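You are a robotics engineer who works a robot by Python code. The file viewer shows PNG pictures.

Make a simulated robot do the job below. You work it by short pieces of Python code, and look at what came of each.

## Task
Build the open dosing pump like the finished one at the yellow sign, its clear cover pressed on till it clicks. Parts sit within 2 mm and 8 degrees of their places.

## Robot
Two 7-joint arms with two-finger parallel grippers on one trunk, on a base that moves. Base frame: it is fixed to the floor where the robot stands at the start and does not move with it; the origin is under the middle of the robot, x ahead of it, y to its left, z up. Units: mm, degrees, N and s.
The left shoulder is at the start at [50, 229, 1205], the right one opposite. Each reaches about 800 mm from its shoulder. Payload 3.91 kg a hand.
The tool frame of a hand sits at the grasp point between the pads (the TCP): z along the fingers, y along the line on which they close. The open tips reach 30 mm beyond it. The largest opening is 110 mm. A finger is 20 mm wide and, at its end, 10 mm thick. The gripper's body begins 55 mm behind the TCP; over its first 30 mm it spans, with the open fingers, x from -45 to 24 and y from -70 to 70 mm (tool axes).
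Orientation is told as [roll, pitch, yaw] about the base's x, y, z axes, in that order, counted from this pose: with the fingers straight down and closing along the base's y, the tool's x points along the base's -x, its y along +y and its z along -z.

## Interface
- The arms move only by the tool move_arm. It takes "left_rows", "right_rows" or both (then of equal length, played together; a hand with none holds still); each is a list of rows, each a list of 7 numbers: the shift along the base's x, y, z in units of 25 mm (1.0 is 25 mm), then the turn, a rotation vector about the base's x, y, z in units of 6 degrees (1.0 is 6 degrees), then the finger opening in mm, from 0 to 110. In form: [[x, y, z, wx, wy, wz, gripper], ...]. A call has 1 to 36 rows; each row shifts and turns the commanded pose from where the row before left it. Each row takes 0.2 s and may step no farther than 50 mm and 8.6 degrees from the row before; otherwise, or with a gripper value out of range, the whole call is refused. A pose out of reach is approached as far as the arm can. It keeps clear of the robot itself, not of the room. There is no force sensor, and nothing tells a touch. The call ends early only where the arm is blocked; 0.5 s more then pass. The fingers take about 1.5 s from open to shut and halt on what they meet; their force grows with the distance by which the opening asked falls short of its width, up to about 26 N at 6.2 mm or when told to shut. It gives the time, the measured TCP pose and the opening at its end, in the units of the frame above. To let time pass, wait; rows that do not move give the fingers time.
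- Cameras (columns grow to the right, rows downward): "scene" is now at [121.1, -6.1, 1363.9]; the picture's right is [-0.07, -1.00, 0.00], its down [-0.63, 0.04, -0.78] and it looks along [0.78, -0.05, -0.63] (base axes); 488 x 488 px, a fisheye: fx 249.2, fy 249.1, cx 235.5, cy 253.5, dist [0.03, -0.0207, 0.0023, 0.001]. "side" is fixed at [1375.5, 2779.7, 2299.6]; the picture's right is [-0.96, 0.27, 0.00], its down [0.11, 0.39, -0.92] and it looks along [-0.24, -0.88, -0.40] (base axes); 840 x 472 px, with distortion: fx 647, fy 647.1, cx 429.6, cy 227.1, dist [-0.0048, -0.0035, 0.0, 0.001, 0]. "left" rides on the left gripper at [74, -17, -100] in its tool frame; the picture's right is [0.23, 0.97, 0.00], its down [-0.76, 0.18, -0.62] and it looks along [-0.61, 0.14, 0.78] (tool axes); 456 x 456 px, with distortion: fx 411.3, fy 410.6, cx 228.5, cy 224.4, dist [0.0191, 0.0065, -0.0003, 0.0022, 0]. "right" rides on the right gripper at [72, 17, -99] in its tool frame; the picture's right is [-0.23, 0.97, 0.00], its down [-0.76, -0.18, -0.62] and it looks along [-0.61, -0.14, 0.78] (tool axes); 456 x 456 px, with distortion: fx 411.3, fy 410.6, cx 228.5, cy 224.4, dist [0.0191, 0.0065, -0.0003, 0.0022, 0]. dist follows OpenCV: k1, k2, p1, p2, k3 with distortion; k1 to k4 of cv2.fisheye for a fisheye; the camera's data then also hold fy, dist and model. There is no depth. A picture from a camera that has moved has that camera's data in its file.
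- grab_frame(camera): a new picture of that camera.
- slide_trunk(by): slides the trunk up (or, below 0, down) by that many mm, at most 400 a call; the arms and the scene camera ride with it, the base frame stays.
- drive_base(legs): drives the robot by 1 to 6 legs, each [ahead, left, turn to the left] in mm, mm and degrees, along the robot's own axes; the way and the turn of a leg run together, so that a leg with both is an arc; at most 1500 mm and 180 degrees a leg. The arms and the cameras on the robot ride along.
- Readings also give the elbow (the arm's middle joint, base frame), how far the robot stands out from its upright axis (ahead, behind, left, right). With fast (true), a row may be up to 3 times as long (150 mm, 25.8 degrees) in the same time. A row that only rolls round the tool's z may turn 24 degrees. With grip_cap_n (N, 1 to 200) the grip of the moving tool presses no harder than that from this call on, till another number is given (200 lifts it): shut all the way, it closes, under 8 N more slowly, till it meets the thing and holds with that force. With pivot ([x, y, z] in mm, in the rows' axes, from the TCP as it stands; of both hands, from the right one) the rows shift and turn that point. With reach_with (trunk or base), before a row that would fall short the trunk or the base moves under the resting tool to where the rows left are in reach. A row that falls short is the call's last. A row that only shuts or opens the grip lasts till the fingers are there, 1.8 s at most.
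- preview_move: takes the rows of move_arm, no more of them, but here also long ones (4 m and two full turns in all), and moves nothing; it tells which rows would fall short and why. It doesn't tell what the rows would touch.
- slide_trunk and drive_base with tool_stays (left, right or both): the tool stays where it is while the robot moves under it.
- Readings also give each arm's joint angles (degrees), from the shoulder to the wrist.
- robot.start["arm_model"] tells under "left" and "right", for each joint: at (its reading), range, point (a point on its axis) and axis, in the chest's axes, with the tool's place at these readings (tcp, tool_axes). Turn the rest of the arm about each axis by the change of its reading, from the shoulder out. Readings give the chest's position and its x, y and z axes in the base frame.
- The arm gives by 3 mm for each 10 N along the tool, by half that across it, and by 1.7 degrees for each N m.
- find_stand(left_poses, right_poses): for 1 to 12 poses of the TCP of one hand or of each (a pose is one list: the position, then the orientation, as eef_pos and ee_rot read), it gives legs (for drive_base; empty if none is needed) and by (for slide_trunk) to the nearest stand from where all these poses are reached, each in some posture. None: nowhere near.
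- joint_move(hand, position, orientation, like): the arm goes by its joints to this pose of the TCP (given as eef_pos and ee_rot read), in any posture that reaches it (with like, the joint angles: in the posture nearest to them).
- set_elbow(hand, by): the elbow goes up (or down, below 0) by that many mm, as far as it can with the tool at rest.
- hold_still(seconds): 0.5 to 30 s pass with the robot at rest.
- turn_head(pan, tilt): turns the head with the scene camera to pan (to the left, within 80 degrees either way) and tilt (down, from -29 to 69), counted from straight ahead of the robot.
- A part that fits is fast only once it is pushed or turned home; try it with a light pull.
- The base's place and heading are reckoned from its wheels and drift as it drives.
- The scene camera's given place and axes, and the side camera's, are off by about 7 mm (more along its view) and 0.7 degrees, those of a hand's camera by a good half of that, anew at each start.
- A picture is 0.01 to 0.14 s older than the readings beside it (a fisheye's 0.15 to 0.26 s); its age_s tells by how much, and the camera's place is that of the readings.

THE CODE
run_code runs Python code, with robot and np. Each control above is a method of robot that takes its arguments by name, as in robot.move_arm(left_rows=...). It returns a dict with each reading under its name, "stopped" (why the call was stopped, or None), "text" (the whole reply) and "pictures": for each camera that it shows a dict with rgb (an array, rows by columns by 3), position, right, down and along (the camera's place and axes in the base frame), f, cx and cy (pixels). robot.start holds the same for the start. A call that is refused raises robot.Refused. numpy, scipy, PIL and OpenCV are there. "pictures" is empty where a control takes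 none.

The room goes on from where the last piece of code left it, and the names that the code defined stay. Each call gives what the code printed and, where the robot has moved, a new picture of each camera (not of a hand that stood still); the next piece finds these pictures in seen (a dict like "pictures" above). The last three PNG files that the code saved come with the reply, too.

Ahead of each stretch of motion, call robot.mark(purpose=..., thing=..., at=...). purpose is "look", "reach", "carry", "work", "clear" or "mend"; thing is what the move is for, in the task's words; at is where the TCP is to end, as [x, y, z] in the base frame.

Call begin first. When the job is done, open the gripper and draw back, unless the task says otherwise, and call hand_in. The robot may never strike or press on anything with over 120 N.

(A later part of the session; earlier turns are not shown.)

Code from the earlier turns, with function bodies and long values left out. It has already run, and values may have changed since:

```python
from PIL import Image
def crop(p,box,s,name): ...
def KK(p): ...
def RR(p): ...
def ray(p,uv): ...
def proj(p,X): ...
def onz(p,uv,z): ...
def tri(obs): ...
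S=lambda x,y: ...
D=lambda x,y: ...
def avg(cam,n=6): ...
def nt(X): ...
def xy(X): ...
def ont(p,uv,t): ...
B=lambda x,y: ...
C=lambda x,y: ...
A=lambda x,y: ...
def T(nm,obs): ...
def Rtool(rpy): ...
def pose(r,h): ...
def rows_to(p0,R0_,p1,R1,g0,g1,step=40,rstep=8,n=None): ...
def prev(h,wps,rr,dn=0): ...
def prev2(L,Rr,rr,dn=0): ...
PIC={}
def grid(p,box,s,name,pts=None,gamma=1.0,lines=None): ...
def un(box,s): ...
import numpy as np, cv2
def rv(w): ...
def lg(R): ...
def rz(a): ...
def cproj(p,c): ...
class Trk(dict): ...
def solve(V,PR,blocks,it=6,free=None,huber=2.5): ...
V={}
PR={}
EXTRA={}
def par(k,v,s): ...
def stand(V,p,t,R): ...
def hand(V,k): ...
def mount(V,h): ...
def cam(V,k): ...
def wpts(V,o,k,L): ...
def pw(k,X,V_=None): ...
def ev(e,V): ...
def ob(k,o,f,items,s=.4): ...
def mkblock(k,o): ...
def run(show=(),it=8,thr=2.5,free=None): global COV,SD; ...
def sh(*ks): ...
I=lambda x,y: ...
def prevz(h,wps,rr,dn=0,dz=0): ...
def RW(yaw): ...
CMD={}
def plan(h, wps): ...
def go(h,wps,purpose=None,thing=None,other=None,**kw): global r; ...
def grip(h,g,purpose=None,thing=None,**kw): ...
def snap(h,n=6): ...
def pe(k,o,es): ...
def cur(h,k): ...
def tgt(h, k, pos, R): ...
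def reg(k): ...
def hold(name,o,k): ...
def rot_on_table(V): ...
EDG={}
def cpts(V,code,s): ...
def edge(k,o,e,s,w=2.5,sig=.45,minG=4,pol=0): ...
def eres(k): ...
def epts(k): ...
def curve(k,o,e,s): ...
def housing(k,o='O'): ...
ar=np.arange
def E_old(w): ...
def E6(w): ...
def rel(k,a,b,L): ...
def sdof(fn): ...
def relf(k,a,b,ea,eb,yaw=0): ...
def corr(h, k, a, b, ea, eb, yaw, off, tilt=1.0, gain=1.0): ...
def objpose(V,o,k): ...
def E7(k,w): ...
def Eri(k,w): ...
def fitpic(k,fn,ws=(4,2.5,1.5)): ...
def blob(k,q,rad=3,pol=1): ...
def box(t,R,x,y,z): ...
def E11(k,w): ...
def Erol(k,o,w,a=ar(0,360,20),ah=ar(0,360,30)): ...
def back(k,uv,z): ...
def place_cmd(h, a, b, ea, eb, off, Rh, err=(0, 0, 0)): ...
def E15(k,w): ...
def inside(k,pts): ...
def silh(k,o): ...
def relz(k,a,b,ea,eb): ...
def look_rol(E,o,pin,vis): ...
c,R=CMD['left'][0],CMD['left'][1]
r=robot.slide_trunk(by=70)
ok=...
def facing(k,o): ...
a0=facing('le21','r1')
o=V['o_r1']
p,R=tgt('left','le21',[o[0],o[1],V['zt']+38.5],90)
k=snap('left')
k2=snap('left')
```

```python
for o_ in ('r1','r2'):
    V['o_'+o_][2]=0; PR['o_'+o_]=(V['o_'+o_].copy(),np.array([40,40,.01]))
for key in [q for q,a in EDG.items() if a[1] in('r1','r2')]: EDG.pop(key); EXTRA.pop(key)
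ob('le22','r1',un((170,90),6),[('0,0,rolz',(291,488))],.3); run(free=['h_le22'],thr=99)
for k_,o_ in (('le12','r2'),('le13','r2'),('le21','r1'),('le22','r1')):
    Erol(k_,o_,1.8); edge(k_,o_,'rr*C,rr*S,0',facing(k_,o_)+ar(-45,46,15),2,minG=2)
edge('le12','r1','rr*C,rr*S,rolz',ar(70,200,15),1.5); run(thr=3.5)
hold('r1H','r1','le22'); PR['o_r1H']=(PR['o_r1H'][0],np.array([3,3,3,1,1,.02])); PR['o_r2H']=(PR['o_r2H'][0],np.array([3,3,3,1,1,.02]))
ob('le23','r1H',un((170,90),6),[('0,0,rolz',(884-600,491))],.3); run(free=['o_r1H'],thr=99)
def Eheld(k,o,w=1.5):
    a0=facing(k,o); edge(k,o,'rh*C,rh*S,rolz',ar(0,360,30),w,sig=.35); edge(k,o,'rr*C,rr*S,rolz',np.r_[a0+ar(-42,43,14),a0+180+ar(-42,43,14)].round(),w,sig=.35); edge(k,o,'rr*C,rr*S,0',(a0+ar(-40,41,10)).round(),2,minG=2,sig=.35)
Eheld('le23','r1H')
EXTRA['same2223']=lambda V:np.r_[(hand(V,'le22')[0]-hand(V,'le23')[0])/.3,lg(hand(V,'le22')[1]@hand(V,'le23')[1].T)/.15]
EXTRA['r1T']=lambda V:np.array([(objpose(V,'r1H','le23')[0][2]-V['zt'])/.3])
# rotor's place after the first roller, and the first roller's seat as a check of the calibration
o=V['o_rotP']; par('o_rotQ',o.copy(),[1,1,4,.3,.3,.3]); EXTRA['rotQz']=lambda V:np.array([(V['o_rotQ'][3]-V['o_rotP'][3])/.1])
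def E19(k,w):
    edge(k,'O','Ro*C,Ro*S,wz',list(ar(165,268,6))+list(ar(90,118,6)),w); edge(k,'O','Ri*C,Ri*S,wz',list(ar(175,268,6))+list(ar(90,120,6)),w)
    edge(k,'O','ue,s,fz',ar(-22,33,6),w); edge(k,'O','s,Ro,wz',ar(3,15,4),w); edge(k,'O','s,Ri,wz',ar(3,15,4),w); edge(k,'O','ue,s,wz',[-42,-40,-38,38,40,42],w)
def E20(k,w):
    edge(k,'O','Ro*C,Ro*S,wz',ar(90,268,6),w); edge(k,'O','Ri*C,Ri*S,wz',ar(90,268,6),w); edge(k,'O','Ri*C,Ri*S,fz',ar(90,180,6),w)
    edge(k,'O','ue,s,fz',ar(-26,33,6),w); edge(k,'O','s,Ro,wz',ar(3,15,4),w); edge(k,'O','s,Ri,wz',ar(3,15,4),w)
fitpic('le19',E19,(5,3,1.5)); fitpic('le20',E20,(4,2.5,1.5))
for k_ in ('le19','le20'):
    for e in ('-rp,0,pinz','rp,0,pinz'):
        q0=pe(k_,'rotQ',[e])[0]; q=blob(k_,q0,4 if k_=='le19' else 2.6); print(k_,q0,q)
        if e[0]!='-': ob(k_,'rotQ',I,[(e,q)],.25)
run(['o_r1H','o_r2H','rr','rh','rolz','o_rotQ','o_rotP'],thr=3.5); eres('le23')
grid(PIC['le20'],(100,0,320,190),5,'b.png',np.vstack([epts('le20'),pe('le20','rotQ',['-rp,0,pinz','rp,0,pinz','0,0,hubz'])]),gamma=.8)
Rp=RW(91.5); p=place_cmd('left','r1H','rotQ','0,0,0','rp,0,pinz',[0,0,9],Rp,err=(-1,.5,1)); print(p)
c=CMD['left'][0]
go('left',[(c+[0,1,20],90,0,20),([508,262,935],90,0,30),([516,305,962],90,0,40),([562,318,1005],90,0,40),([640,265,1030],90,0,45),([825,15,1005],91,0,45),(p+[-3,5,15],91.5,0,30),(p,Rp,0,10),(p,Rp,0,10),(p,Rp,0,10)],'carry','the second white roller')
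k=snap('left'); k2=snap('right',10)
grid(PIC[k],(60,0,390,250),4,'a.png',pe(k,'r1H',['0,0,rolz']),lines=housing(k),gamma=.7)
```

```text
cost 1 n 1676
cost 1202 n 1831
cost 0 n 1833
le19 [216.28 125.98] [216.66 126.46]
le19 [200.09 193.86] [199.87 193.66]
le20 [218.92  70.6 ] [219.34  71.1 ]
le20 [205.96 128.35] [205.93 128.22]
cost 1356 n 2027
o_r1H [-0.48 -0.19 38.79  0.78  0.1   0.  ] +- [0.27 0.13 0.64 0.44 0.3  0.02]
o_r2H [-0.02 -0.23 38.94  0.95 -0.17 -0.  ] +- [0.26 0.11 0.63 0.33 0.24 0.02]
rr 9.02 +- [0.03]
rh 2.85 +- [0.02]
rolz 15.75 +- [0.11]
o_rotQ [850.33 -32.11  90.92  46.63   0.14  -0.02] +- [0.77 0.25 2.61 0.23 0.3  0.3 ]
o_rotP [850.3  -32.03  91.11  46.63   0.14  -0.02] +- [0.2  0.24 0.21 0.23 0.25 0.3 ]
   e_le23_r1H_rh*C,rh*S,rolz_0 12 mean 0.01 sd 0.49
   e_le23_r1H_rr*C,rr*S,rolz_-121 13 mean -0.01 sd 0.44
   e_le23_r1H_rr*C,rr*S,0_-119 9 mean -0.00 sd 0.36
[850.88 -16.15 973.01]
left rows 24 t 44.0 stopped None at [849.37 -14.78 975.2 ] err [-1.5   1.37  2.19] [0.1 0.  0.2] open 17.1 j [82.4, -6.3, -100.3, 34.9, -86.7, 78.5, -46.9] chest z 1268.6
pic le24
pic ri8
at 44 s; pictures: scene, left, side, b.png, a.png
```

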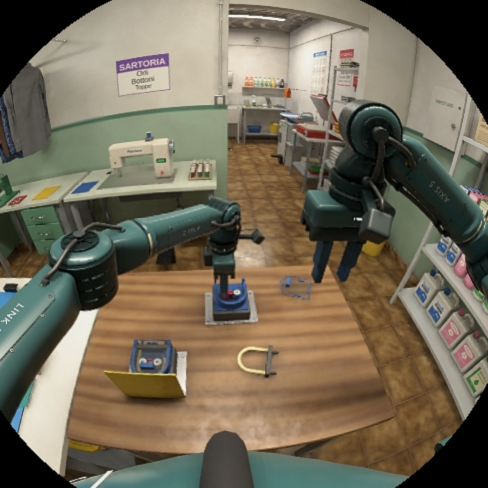

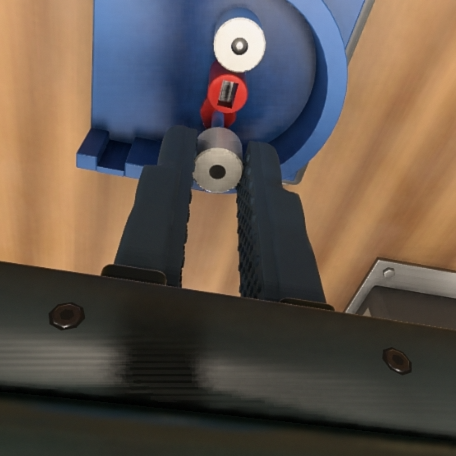

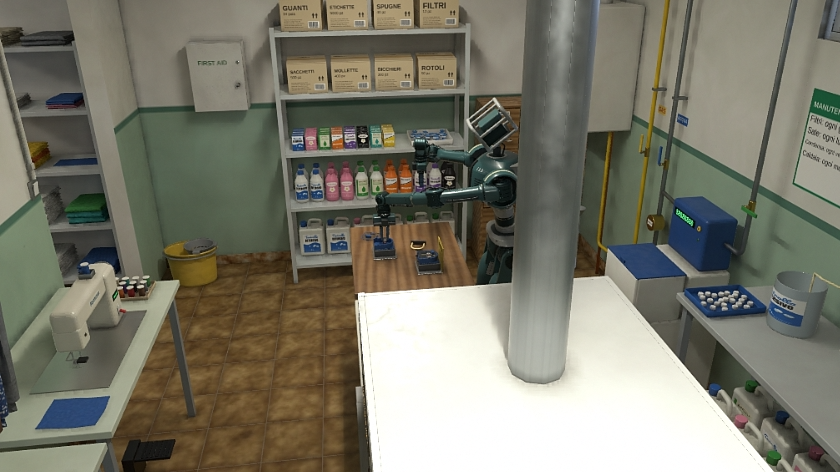

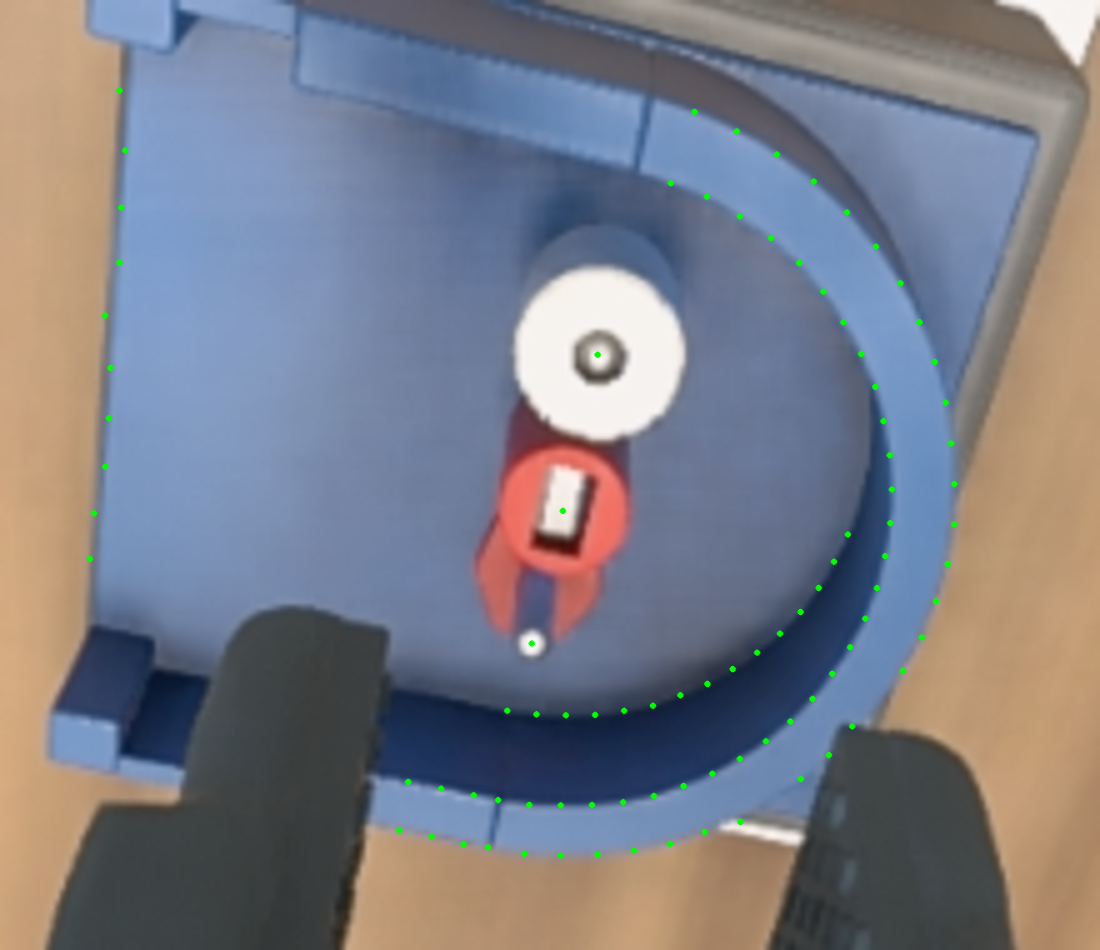

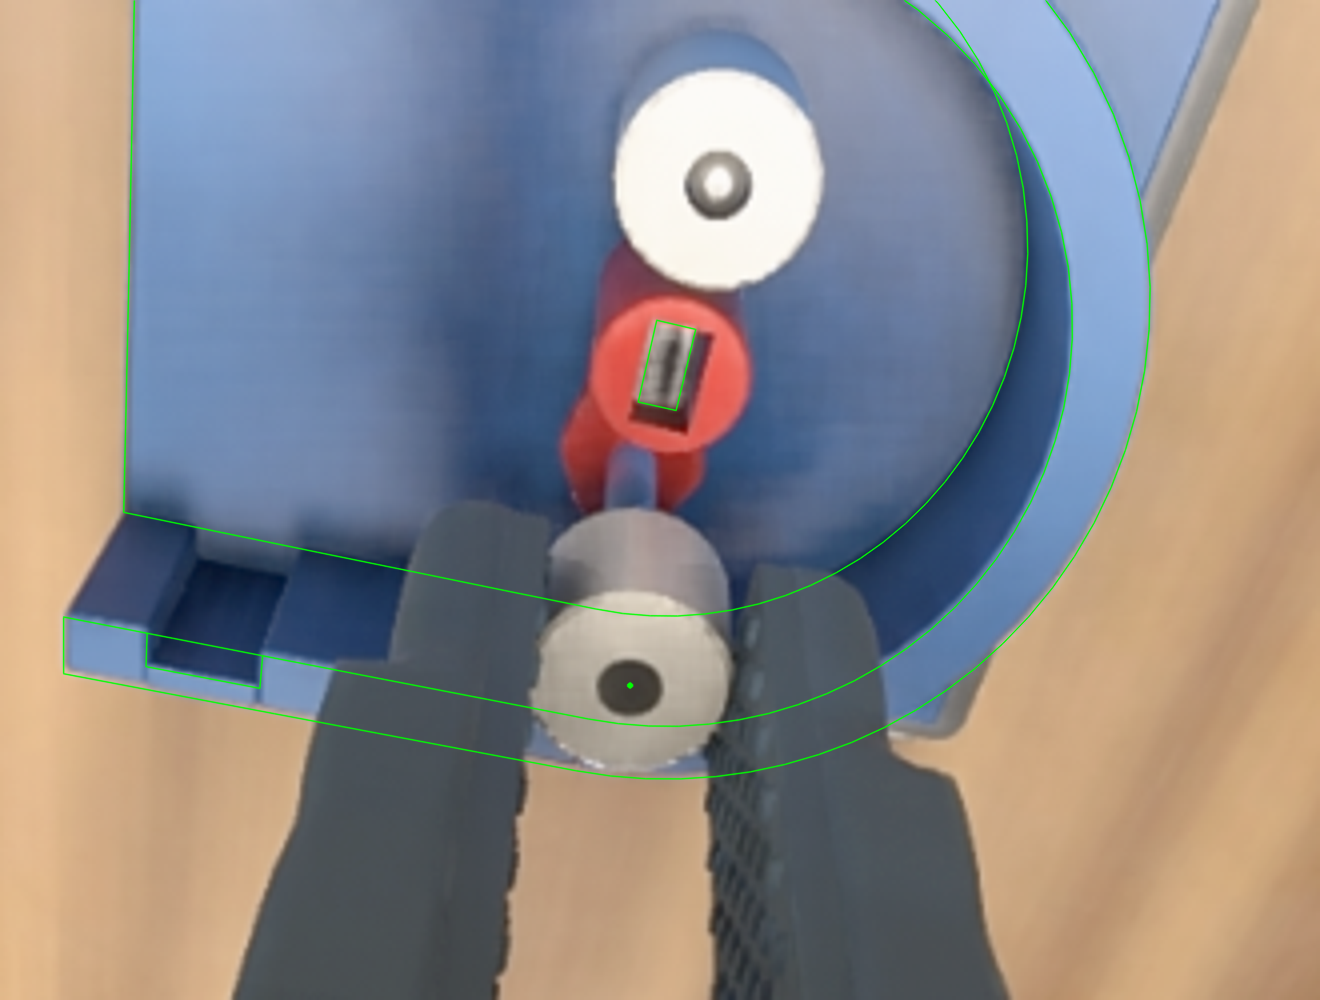

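```python
def E24(k,w):
    edge(k,'O','Ro*C,Ro*S,wz',list(ar(126,138,5))+list(ar(150,240,6)),w); edge(k,'O','Ri*C,Ri*S,wz',ar(132,240,6),w); edge(k,'O','Ri*C,Ri*S,fz',ar(124,190,6),w)
    edge(k,'O','ue,s,fz',ar(-24,33,6),w); edge(k,'O','s,Ro,wz',ar(29,53,4),w); edge(k,'O','ue,s,wz',[38,40,42],w)
    edge(k,'rotQ','rhub*C,rhub*S,hubz',ar(0,360,20),w)
par('rhub',7,.5)
k='le24'; fitpic(k,E24,(3,1.5)); Eheld(k,'r1H')
q0=pe(k,'rotQ',['-rp,0,pinz'])[0]; q=blob(k,q0,4); print(q0,q); ob(k,'rotQ',I,[('-rp,0,pinz',q)],.4)
# the first roller ended concentric with its pin: use as a check
print('first roller at seat',relz('le18','r2H','rotQ','0,0,rolz','-rp,0,pinz')(V))
def Eri2(k,w):
    edge(k,'O','Ro*C,Ro*S,wz',ar(130,270,8),w); edge(k,'O','Ri*C,Ri*S,wz',ar(130,270,8),w); edge(k,'O','s,-Ro,wz',ar(5,52,8),w); edge(k,'O','ue,s,fz',ar(-25,-5,8),w); edge(k,'O','Ro*C,Ro*S,fz',ar(205,245,8),w)
fitpic('ri7',Eri2,(3,1.5)); V['h_ri8']=V['h_ri7'].copy(); fitpic('ri8',Eri2,(2,1.5))
run(['rhub','o_rotQ'],thr=3.5); eres(k)
print(sdof(relz(k,'r1H','rotQ','0,0,0','rp,0,pinz')))
grid(PIC[k],(60,0,390,220),4,'a.png',epts(k),gamma=.7)
L=[curve('ri8','r1H@le24',f'rr*C,rr*S,{z}',ar(0,361,10)) for z in ('0','rolz')]
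grid(PIC['ri8'],(345,140,445,240),10,'b.png',epts('ri8'),lines=L,gamma=.8)
```

```text
[238.37  45.33] [239.26  44.64]
first roller at seat [-0.35  0.53 -0.76 -1.16 -0.27]
cost 1448 n 2250
rhub 7.22 +- [0.04]
o_rotQ [850.17 -32.19  90.43  46.66   0.2    0.02] +- [0.2  0.24 0.29 0.23 0.27 0.3 ]
   e_le24_O_Ro*C,Ro*S,wz_126 16 mean -0.05 sd 0.42
   e_le24_O_Ri*C,Ri*S,wz_132 16 mean -0.01 sd 0.16
   e_le24_O_Ri*C,Ri*S,fz_124 9 mean 0.12 sd 0.08
   e_le24_O_ue,s,fz_-24 8 mean -0.16 sd 0.17
   e_le24_O_s,Ro,wz_29 6 mean -0.06 sd 0.20
   e_le24_O_ue,s,wz_38 3 mean 0.27 sd 0.00
   e_le24_rotQ_rhub*C,rhub*S,hubz_0 18 mean -0.01 sd 0.25
   e_le24_r1H_rh*C,rh*S,rolz_0 12 mean 0.01 sd 0.44
   e_le24_r1H_rr*C,rr*S,rolz_-120 14 mean -0.17 sd 0.16
   e_le24_r1H_rr*C,rr*S,0_-118 9 mean -0.12 sd 0.13
(array([-0.75,  0.85, 10.93, -0.36, -0.27]), array([0.13, 0.25, 0.46, 0.33, 0.25]))
at 44 s; pictures: a.png, b.png
```

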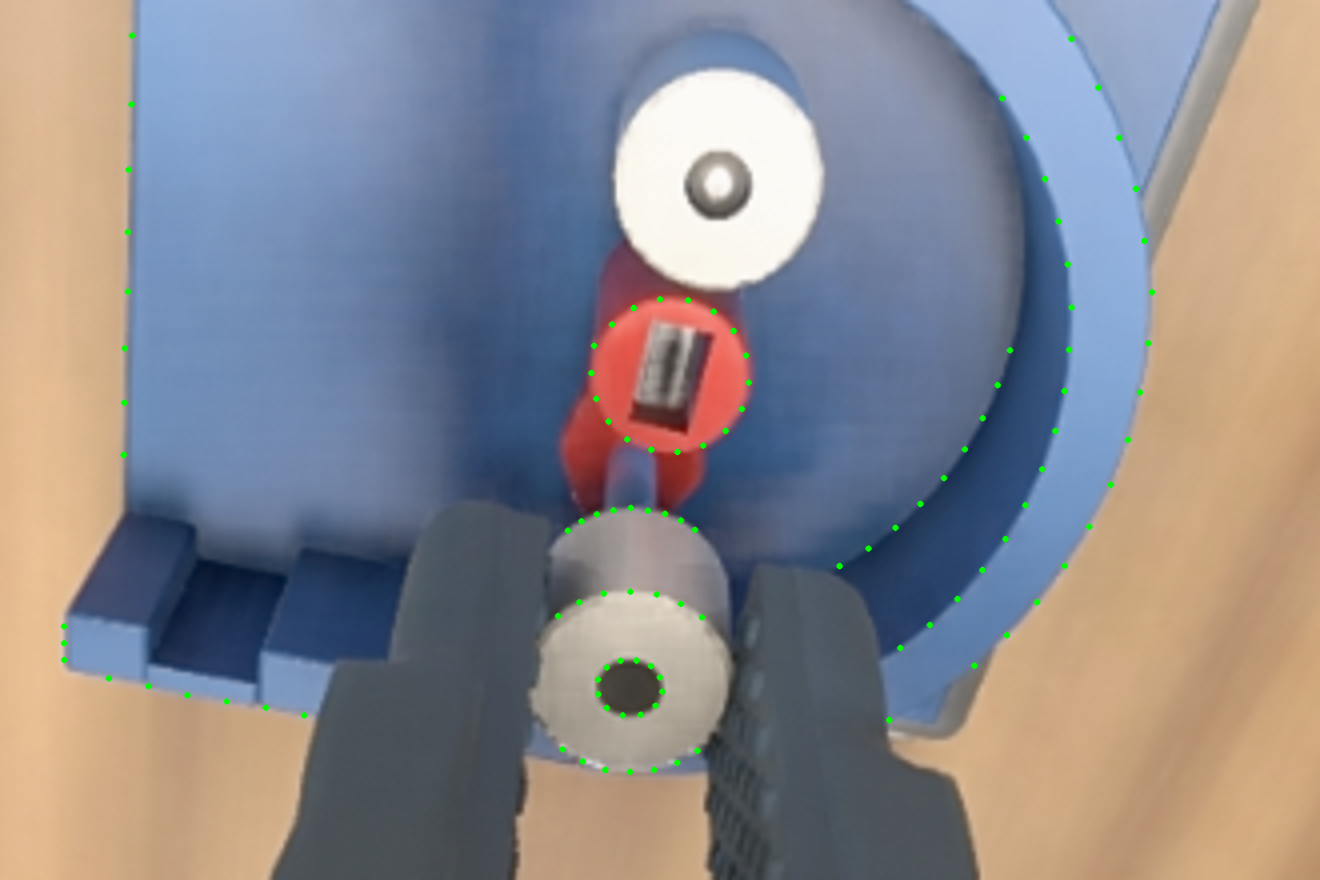

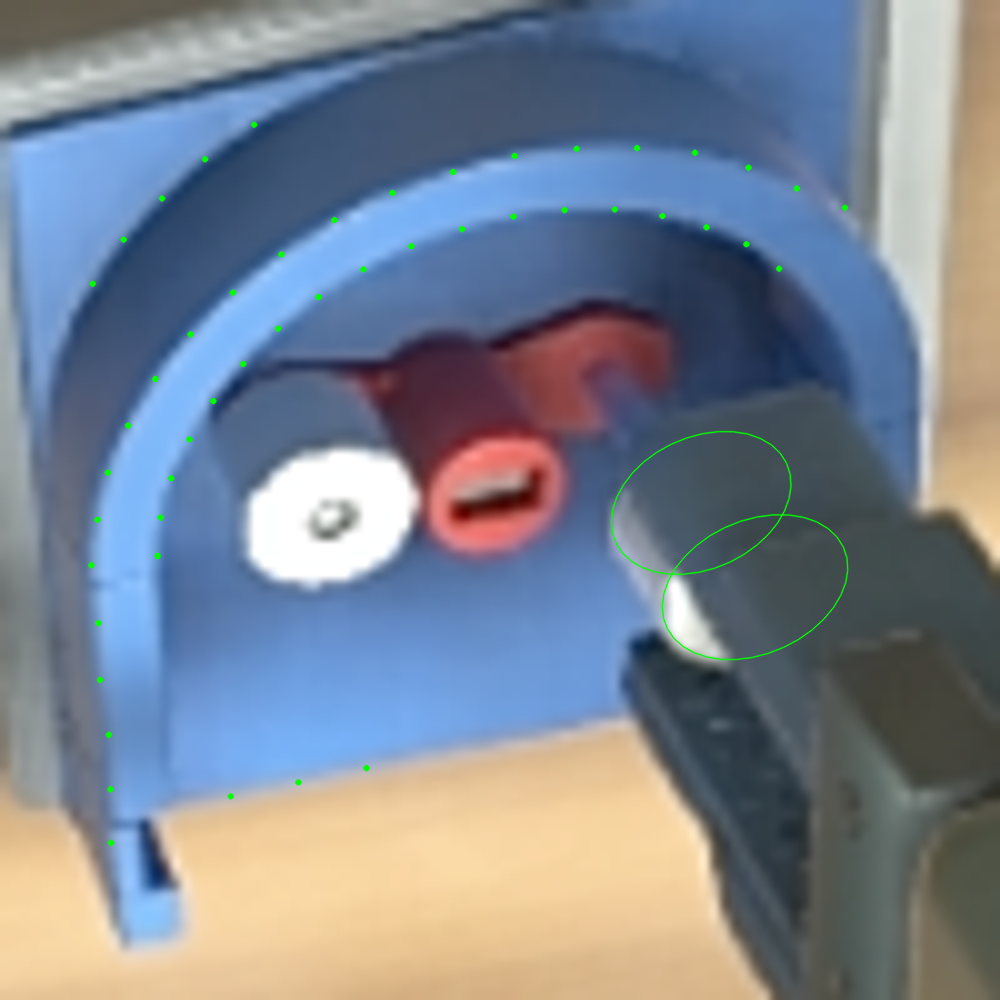

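```python
c,R=CMD['left'][0],CMD['left'][1]
d=np.array([.7,-.45,-8])
go('left',[(c+d,R,0,4),(c+d,R,0,4),(c+d,R,0,4)],'carry','the second white roller')
def look_rol(E,o,pin):
    k=snap('left'); fitpic(k,E,(5,3,1.5))
    print('hole',pe(k,o,['0,0,rolz'])[0],blob(k,pe(k,o,['0,0,rolz'])[0],12,-1))
    print('rel',relz(k,o,'rotQ','0,0,0',pin)(V),'h',V['h_'+k])
    grid(PIC[k],(60,0,390,250),3.6,'a.png',np.vstack([epts(k),pe(k,o,['0,0,rolz'])]),gamma=.7)
    return k
k=look_rol(E24,'r1H','rp,0,pinz')
```

```text
left rows 5 t 45.1 stopped None at [849.2  -17.03 967.4 ] err [-2.38 -0.42  2.39] [0.1 0.  0.2] open 17.1 j [81.5, -7.0, -100.5, 33.5, -86.9, 77.8, -47.4] chest z 1268.6
pic le25
hole [217.   170.97] [217.07 171.6 ]
rel [-0.77 -0.5   3.12 -0.25 -0.16] h [0.04 0.98 0.28 0.03 0.1  0.06]
at 45 s; pictures: scene, left, side, a.png
```

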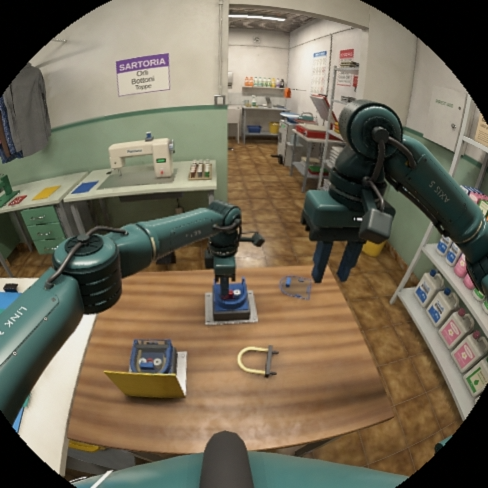

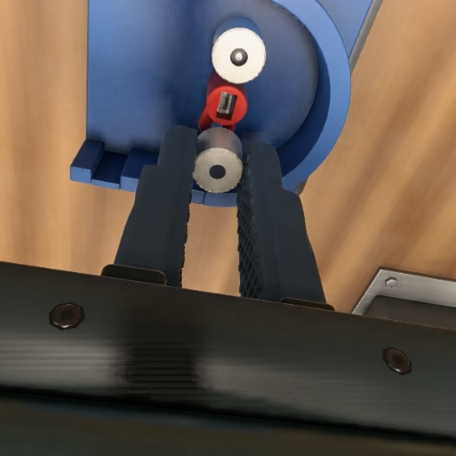

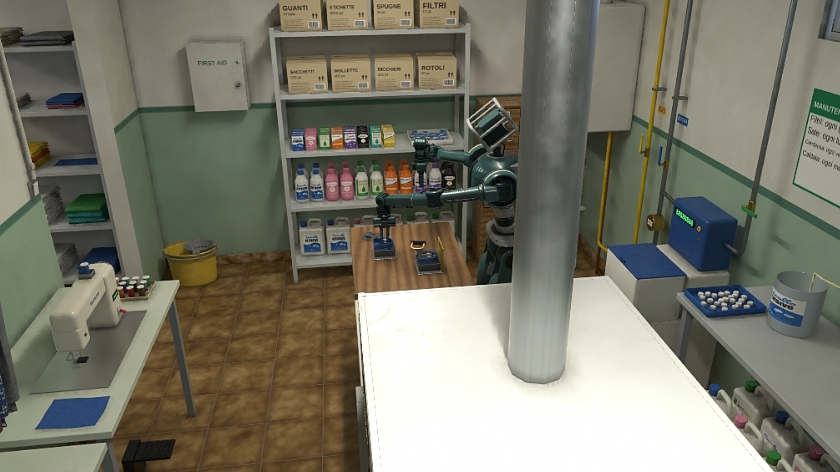

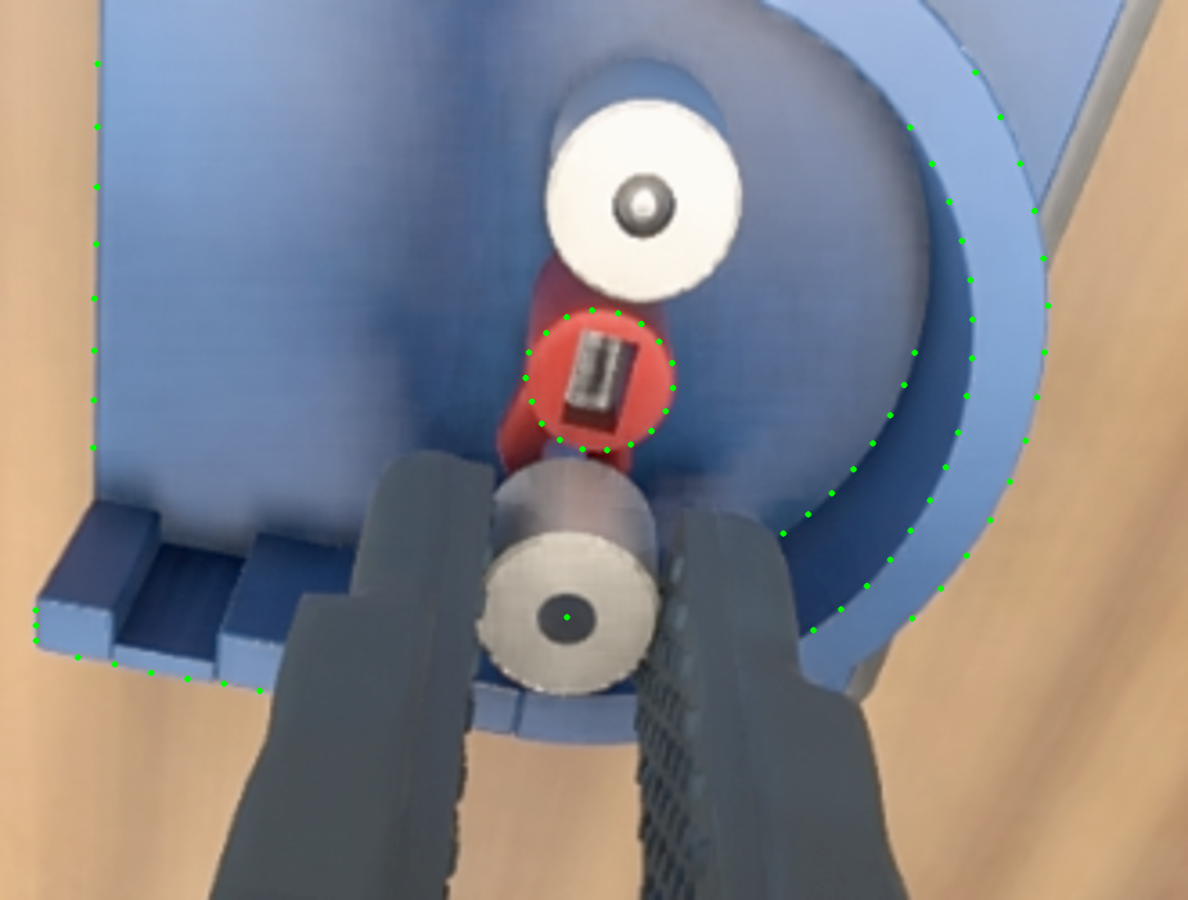

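```python
c,R=CMD['left'][0],CMD['left'][1]
d=np.array([.65,.8,-1])
go('left',[(c+d,R,0,4),(c+d,R,0,4),(c+d,R,0,4)],'carry','the second white roller')
k=look_rol(E24,'r1H','rp,0,pinz')
```

```text
left rows 3 t 45.8 stopped None at [849.4  -14.27 966.  ] err [-2.83  1.53  1.99] [0.1 0.  0.2] open 17.1 j [81.4, -6.9, -100.6, 33.6, -86.9, 77.7, -47.5] chest z 1268.6
pic le26
hole [217.   170.97] [217.01 171.6 ]
rel [-0.89  0.52  1.88 -0.41 -0.2 ] h [-0.38 -0.78  0.44  0.06 -0.06  0.02]
at 46 s; pictures: scene, side, a.png
```

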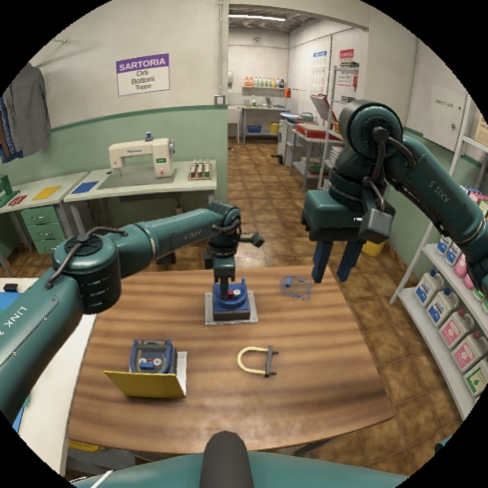

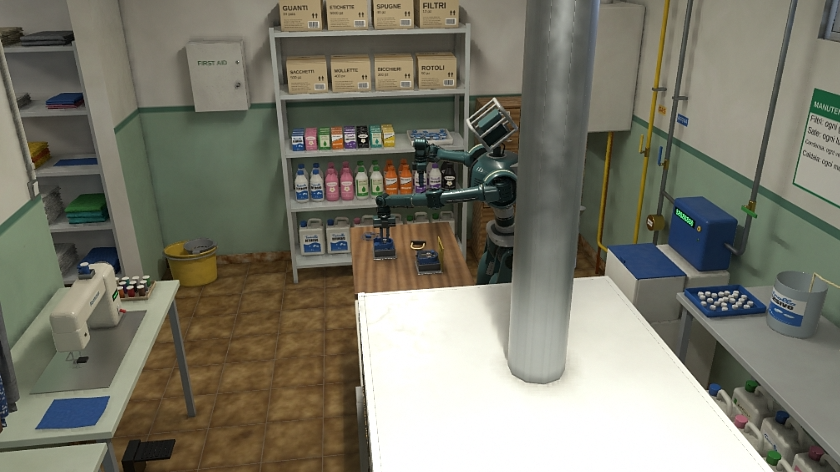

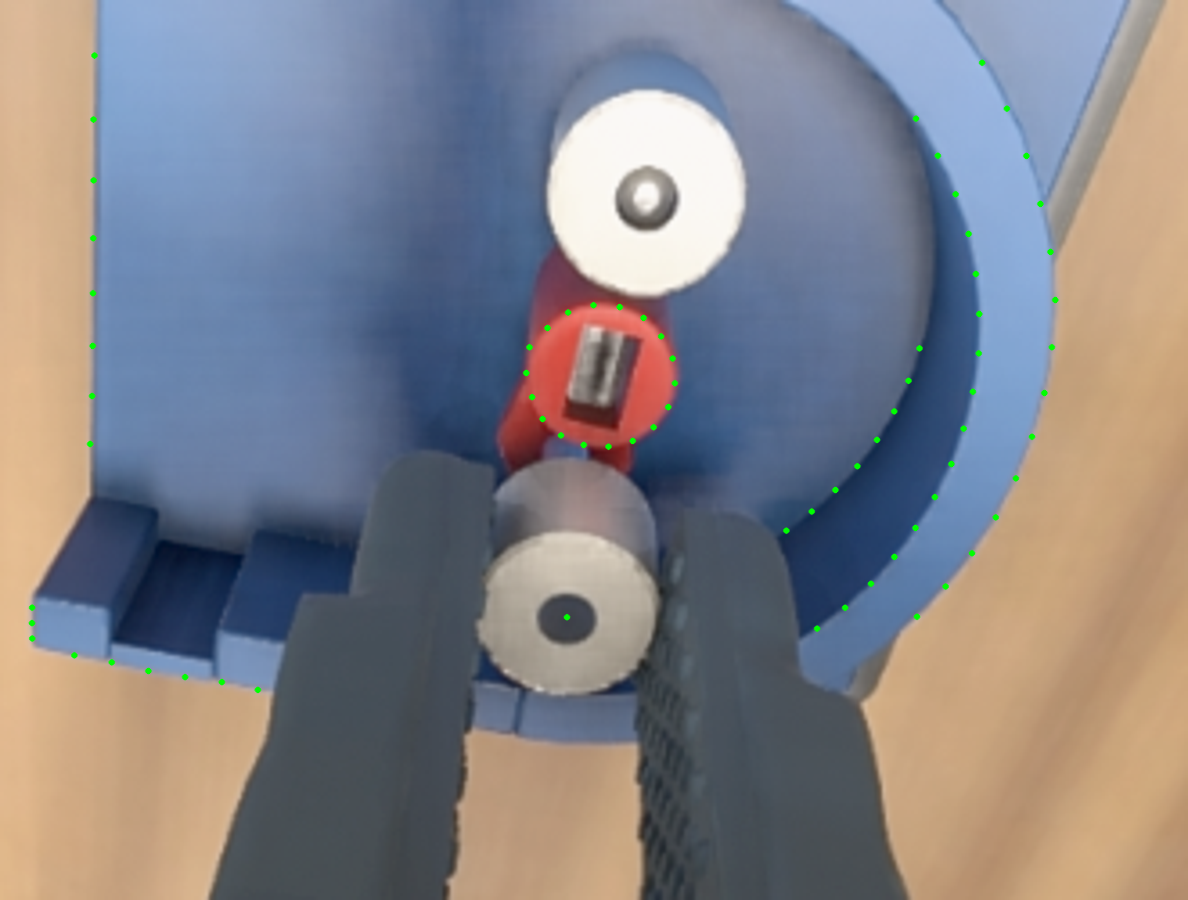

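```python
c,R=CMD['left'][0],CMD['left'][1]
d=np.array([.8,0,-7])
go('left',[(c+[.8,0,-.3],R,0,4),(c+d,R,0,2.3),(c+d,R,0,4)],'carry','the second white roller')
k=look_rol(E24,'r1H','rp,0,pinz')
```

```text
left rows 5 t 46.9 stopped None at [851.63 -16.37 957.6 ] err [-1.4  -0.56  0.59] [0.1 0.  0.2] open 17.1 j [80.3, -8.3, -100.7, 30.5, -87.0, 77.2, -49.0] chest z 1268.6
pic le27
hole [217.   170.97] [217.01 171.56]
rel [ 0.7  -0.   -6.29 -0.52 -0.22] h [-1.11  0.79  0.67  0.09 -0.17 -0.12]
at 47 s; pictures: scene, left, side, a.png
```

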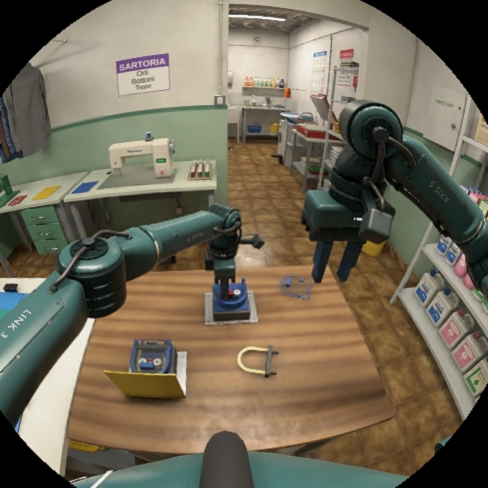

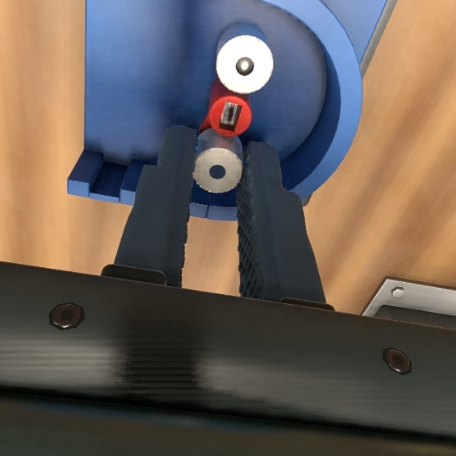

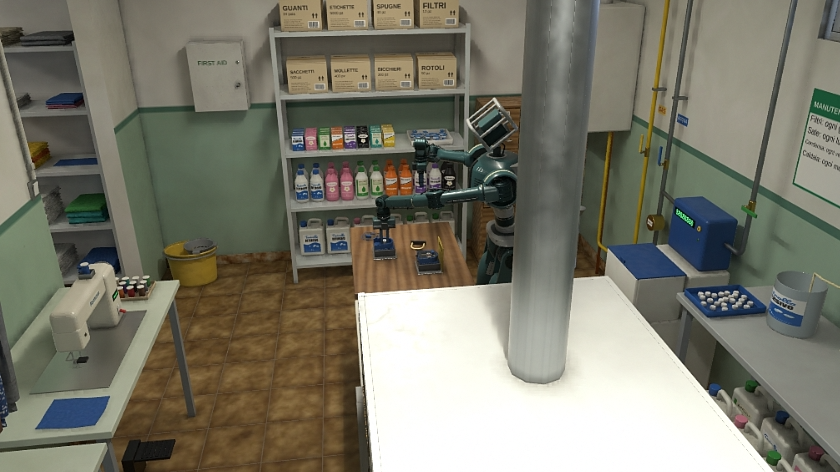

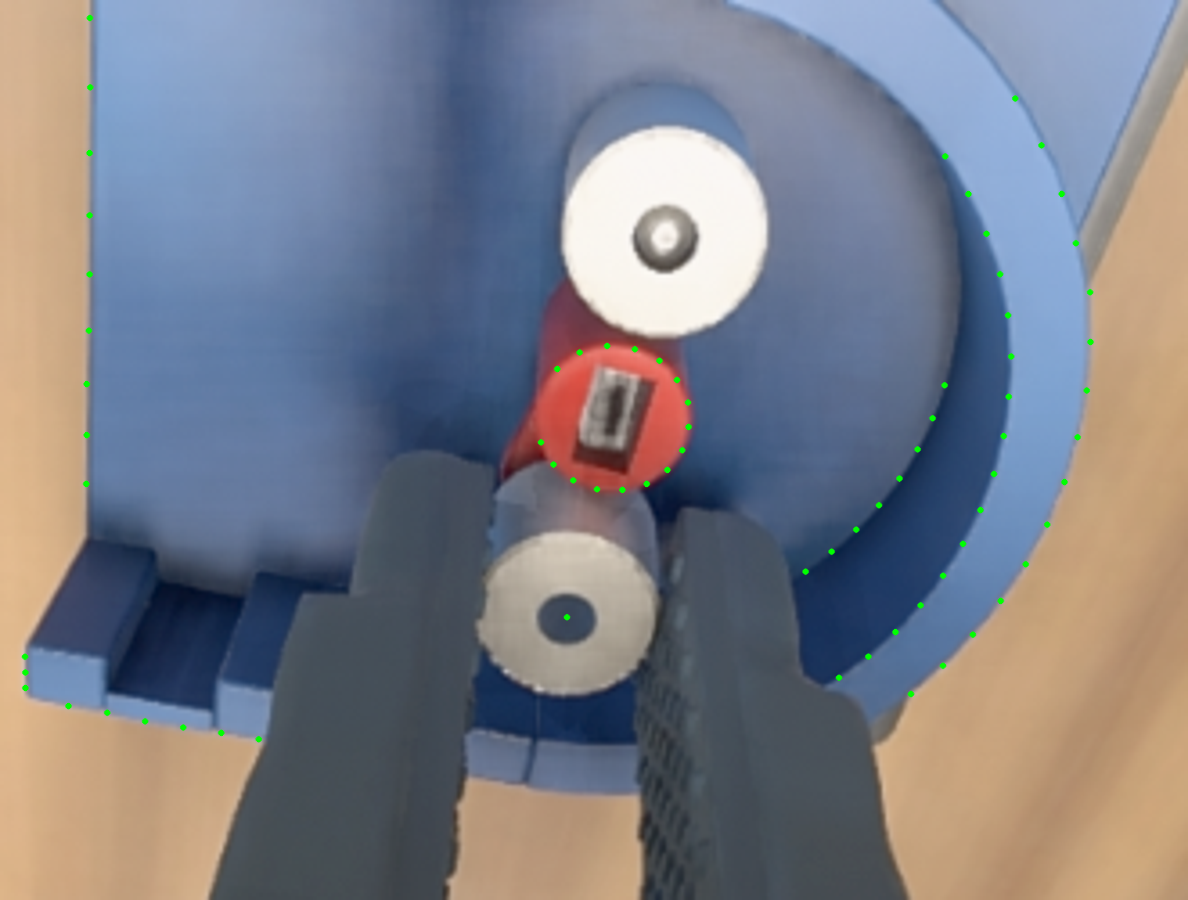

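```python
c,R=CMD['left'][0],CMD['left'][1]
d=np.array([-.6,0,-11.5])
go('left',[(c+d,R,0,3),(c+d,R,0,4),(c+d,R,0,4)],'work','the second white roller')
k=look_rol(E24,'r1H','rp,0,pinz')
```

```text
left rows 6 t 48.2 stopped None at [850.38 -15.44 947.5 ] err [-2.05  0.36  1.99] [0.1 0.  0.2] open 17.1 j [79.2, -8.7, -100.9, 29.5, -87.3, 76.2, -49.5] chest z 1268.6
pic le28
hole [217.   170.97] [218.72 174.7 ]
rel [  0.19   0.34 -16.6   -0.45  -0.21] h [-0.32  0.2   0.47  0.08 -0.1   0.07]
at 48 s; pictures: scene, left, side, a.png
```

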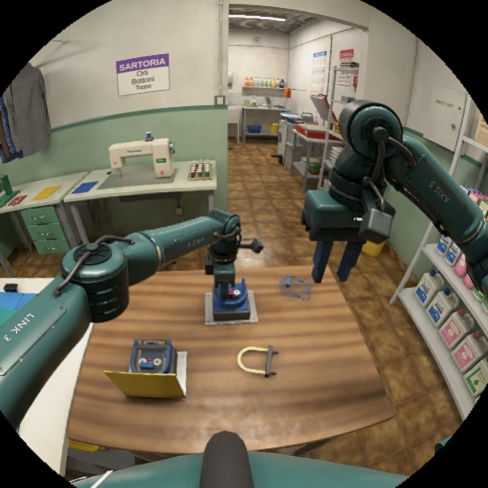

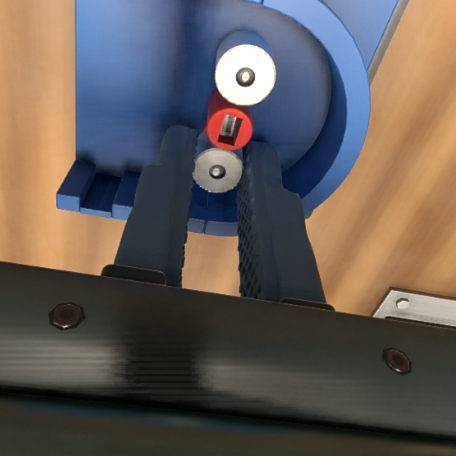

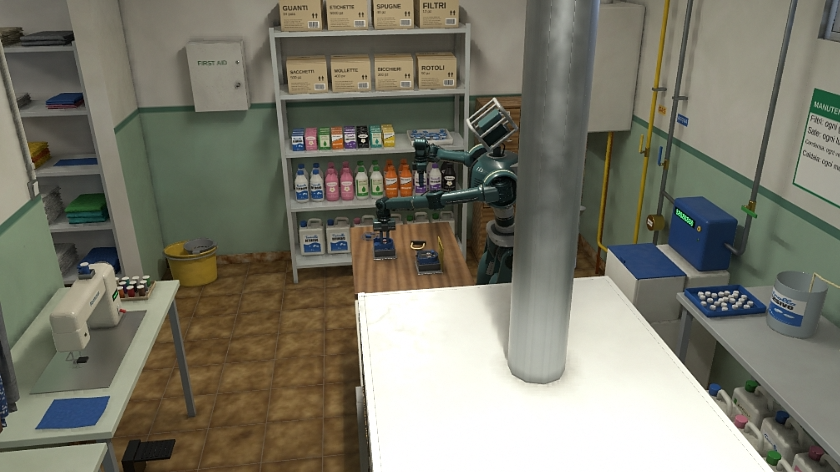

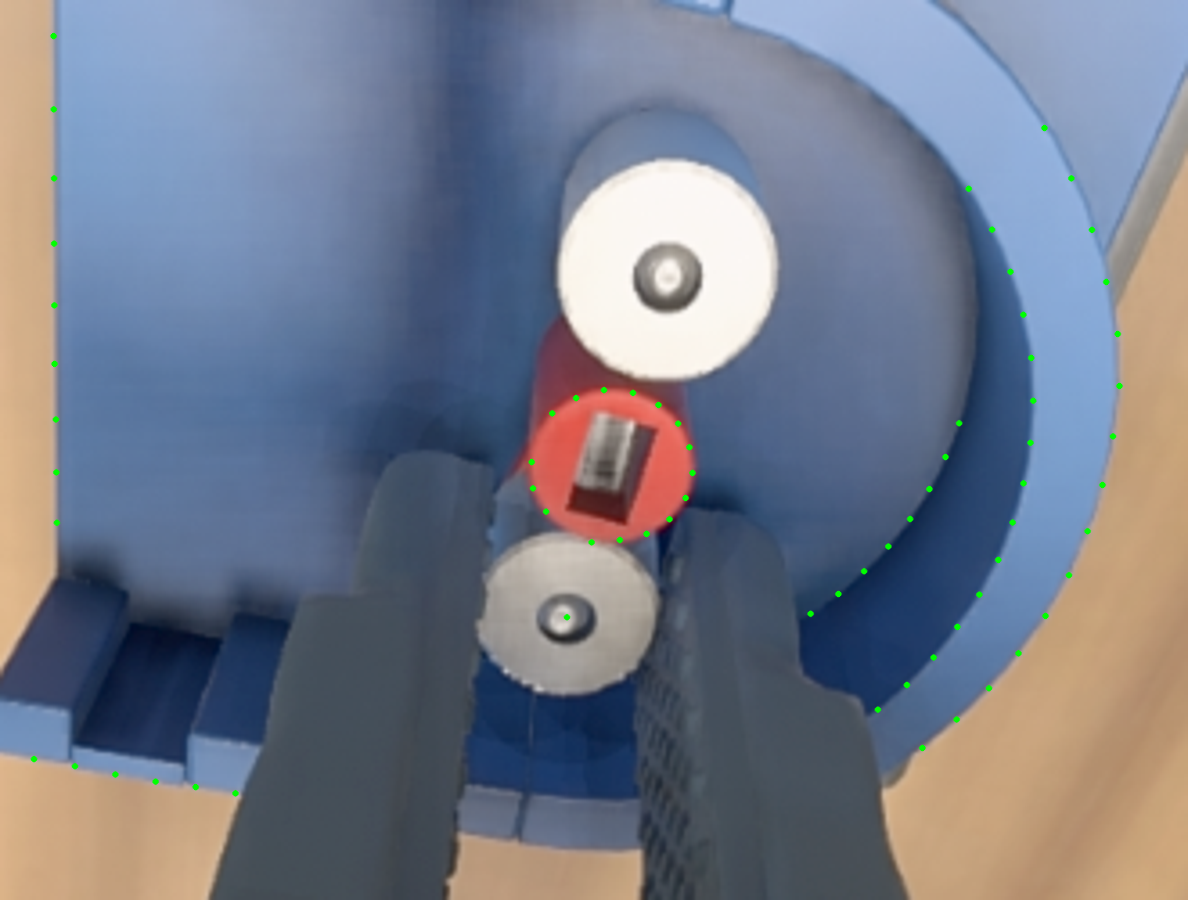

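```python
c,R=CMD['left'][0],CMD['left'][1]
go('left',[(c+[0,0,1.2],R,21.5,5),(c+[0,0,1.2],R,21.5,5),(c+[0,0,2],R,21.5,5),(c+[0,0,14],R,21.5,12),(c+[0,-2,45],R,34,30),(c+[-2,-4,80],R,34,35),(c+[-2,-4,80],R,34,35)],'clear','the second white roller')
k=snap('left'); k2=snap('right',10); ks=snap('scene')
grid(PIC[k],(80,0,360,200),4.4,'a.png',gamma=.8)
print('legs',back('sc0',np.array([(310.,416),(181,409),(161,424)]),0),'edge',back(ks,np.array([(394.,417),(230,449)]),V['zt']),'robot',nt([r['robot x, y, heading'][0],r['robot x, y, heading'][1],0]))
print(V['o_tube'],V['o_cov'])
prev('left',[(671,-116,980,-13),(671,-116,895,-13),(671,-116,980,-13),(890,-31,1000,91.5),(890,-31,940,91.5)],r,60)
prev('right',[(800,-230,1130,-100),(931,-212,1000,-201),(931,-212,895,-201),(931,-212,1000,-201),(830,-33,1000,-88),(830,-33,955,-88)],r,60)
grid(seen['side'] if False else robot.grab_frame(camera='side')['pictures']['side'],(400,100,560,300),4,'b.png')
```

```text
left rows 9 t 50.2 stopped None at [ 849.32  -18.53 1027.9 ] err [-1.11  1.28  2.39] [ 0.1 -0.1  0.2] open 33.7 j [87.6, -4.9, -98.4, 39.0, -85.2, 82.9, -44.6] chest z 1268.6
pic le29
pic ri9
pic sc5
legs [[ 499.2  -362.8     0.  ]
 [ 487.76  321.84    0.  ]
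 [ 381.53  409.92    0.  ]] edge [[ 468.28 -397.41  859.1 ]
 [ 467.35  -14.72  859.1 ]] robot [260.04  -9.21   0.  ]
[ 680.12  -75.76 -102.81] [ 922.94 -230.58 -111.57]
left left hand would fall short: row 2, 3, 7, 8, 9, 10 (row 2: the arm would meet the other arm; short by 27.0 mm and 10.0 degrees; another posture of the arm reaches the last pose; with reach_with the robot looks for a place from which the rows are in reach)
right right hand would fall short: row 10, 11, 12 (row 10: the arm would meet the other arm; short by 38.0 mm and 21.0 degrees; the last pose is in reach with the trunk moved by -300.0 mm; with reach_with the robot looks for a place from which the rows are in reach)
at 50 s; pictures: scene, left, side, a.png, b.png
```

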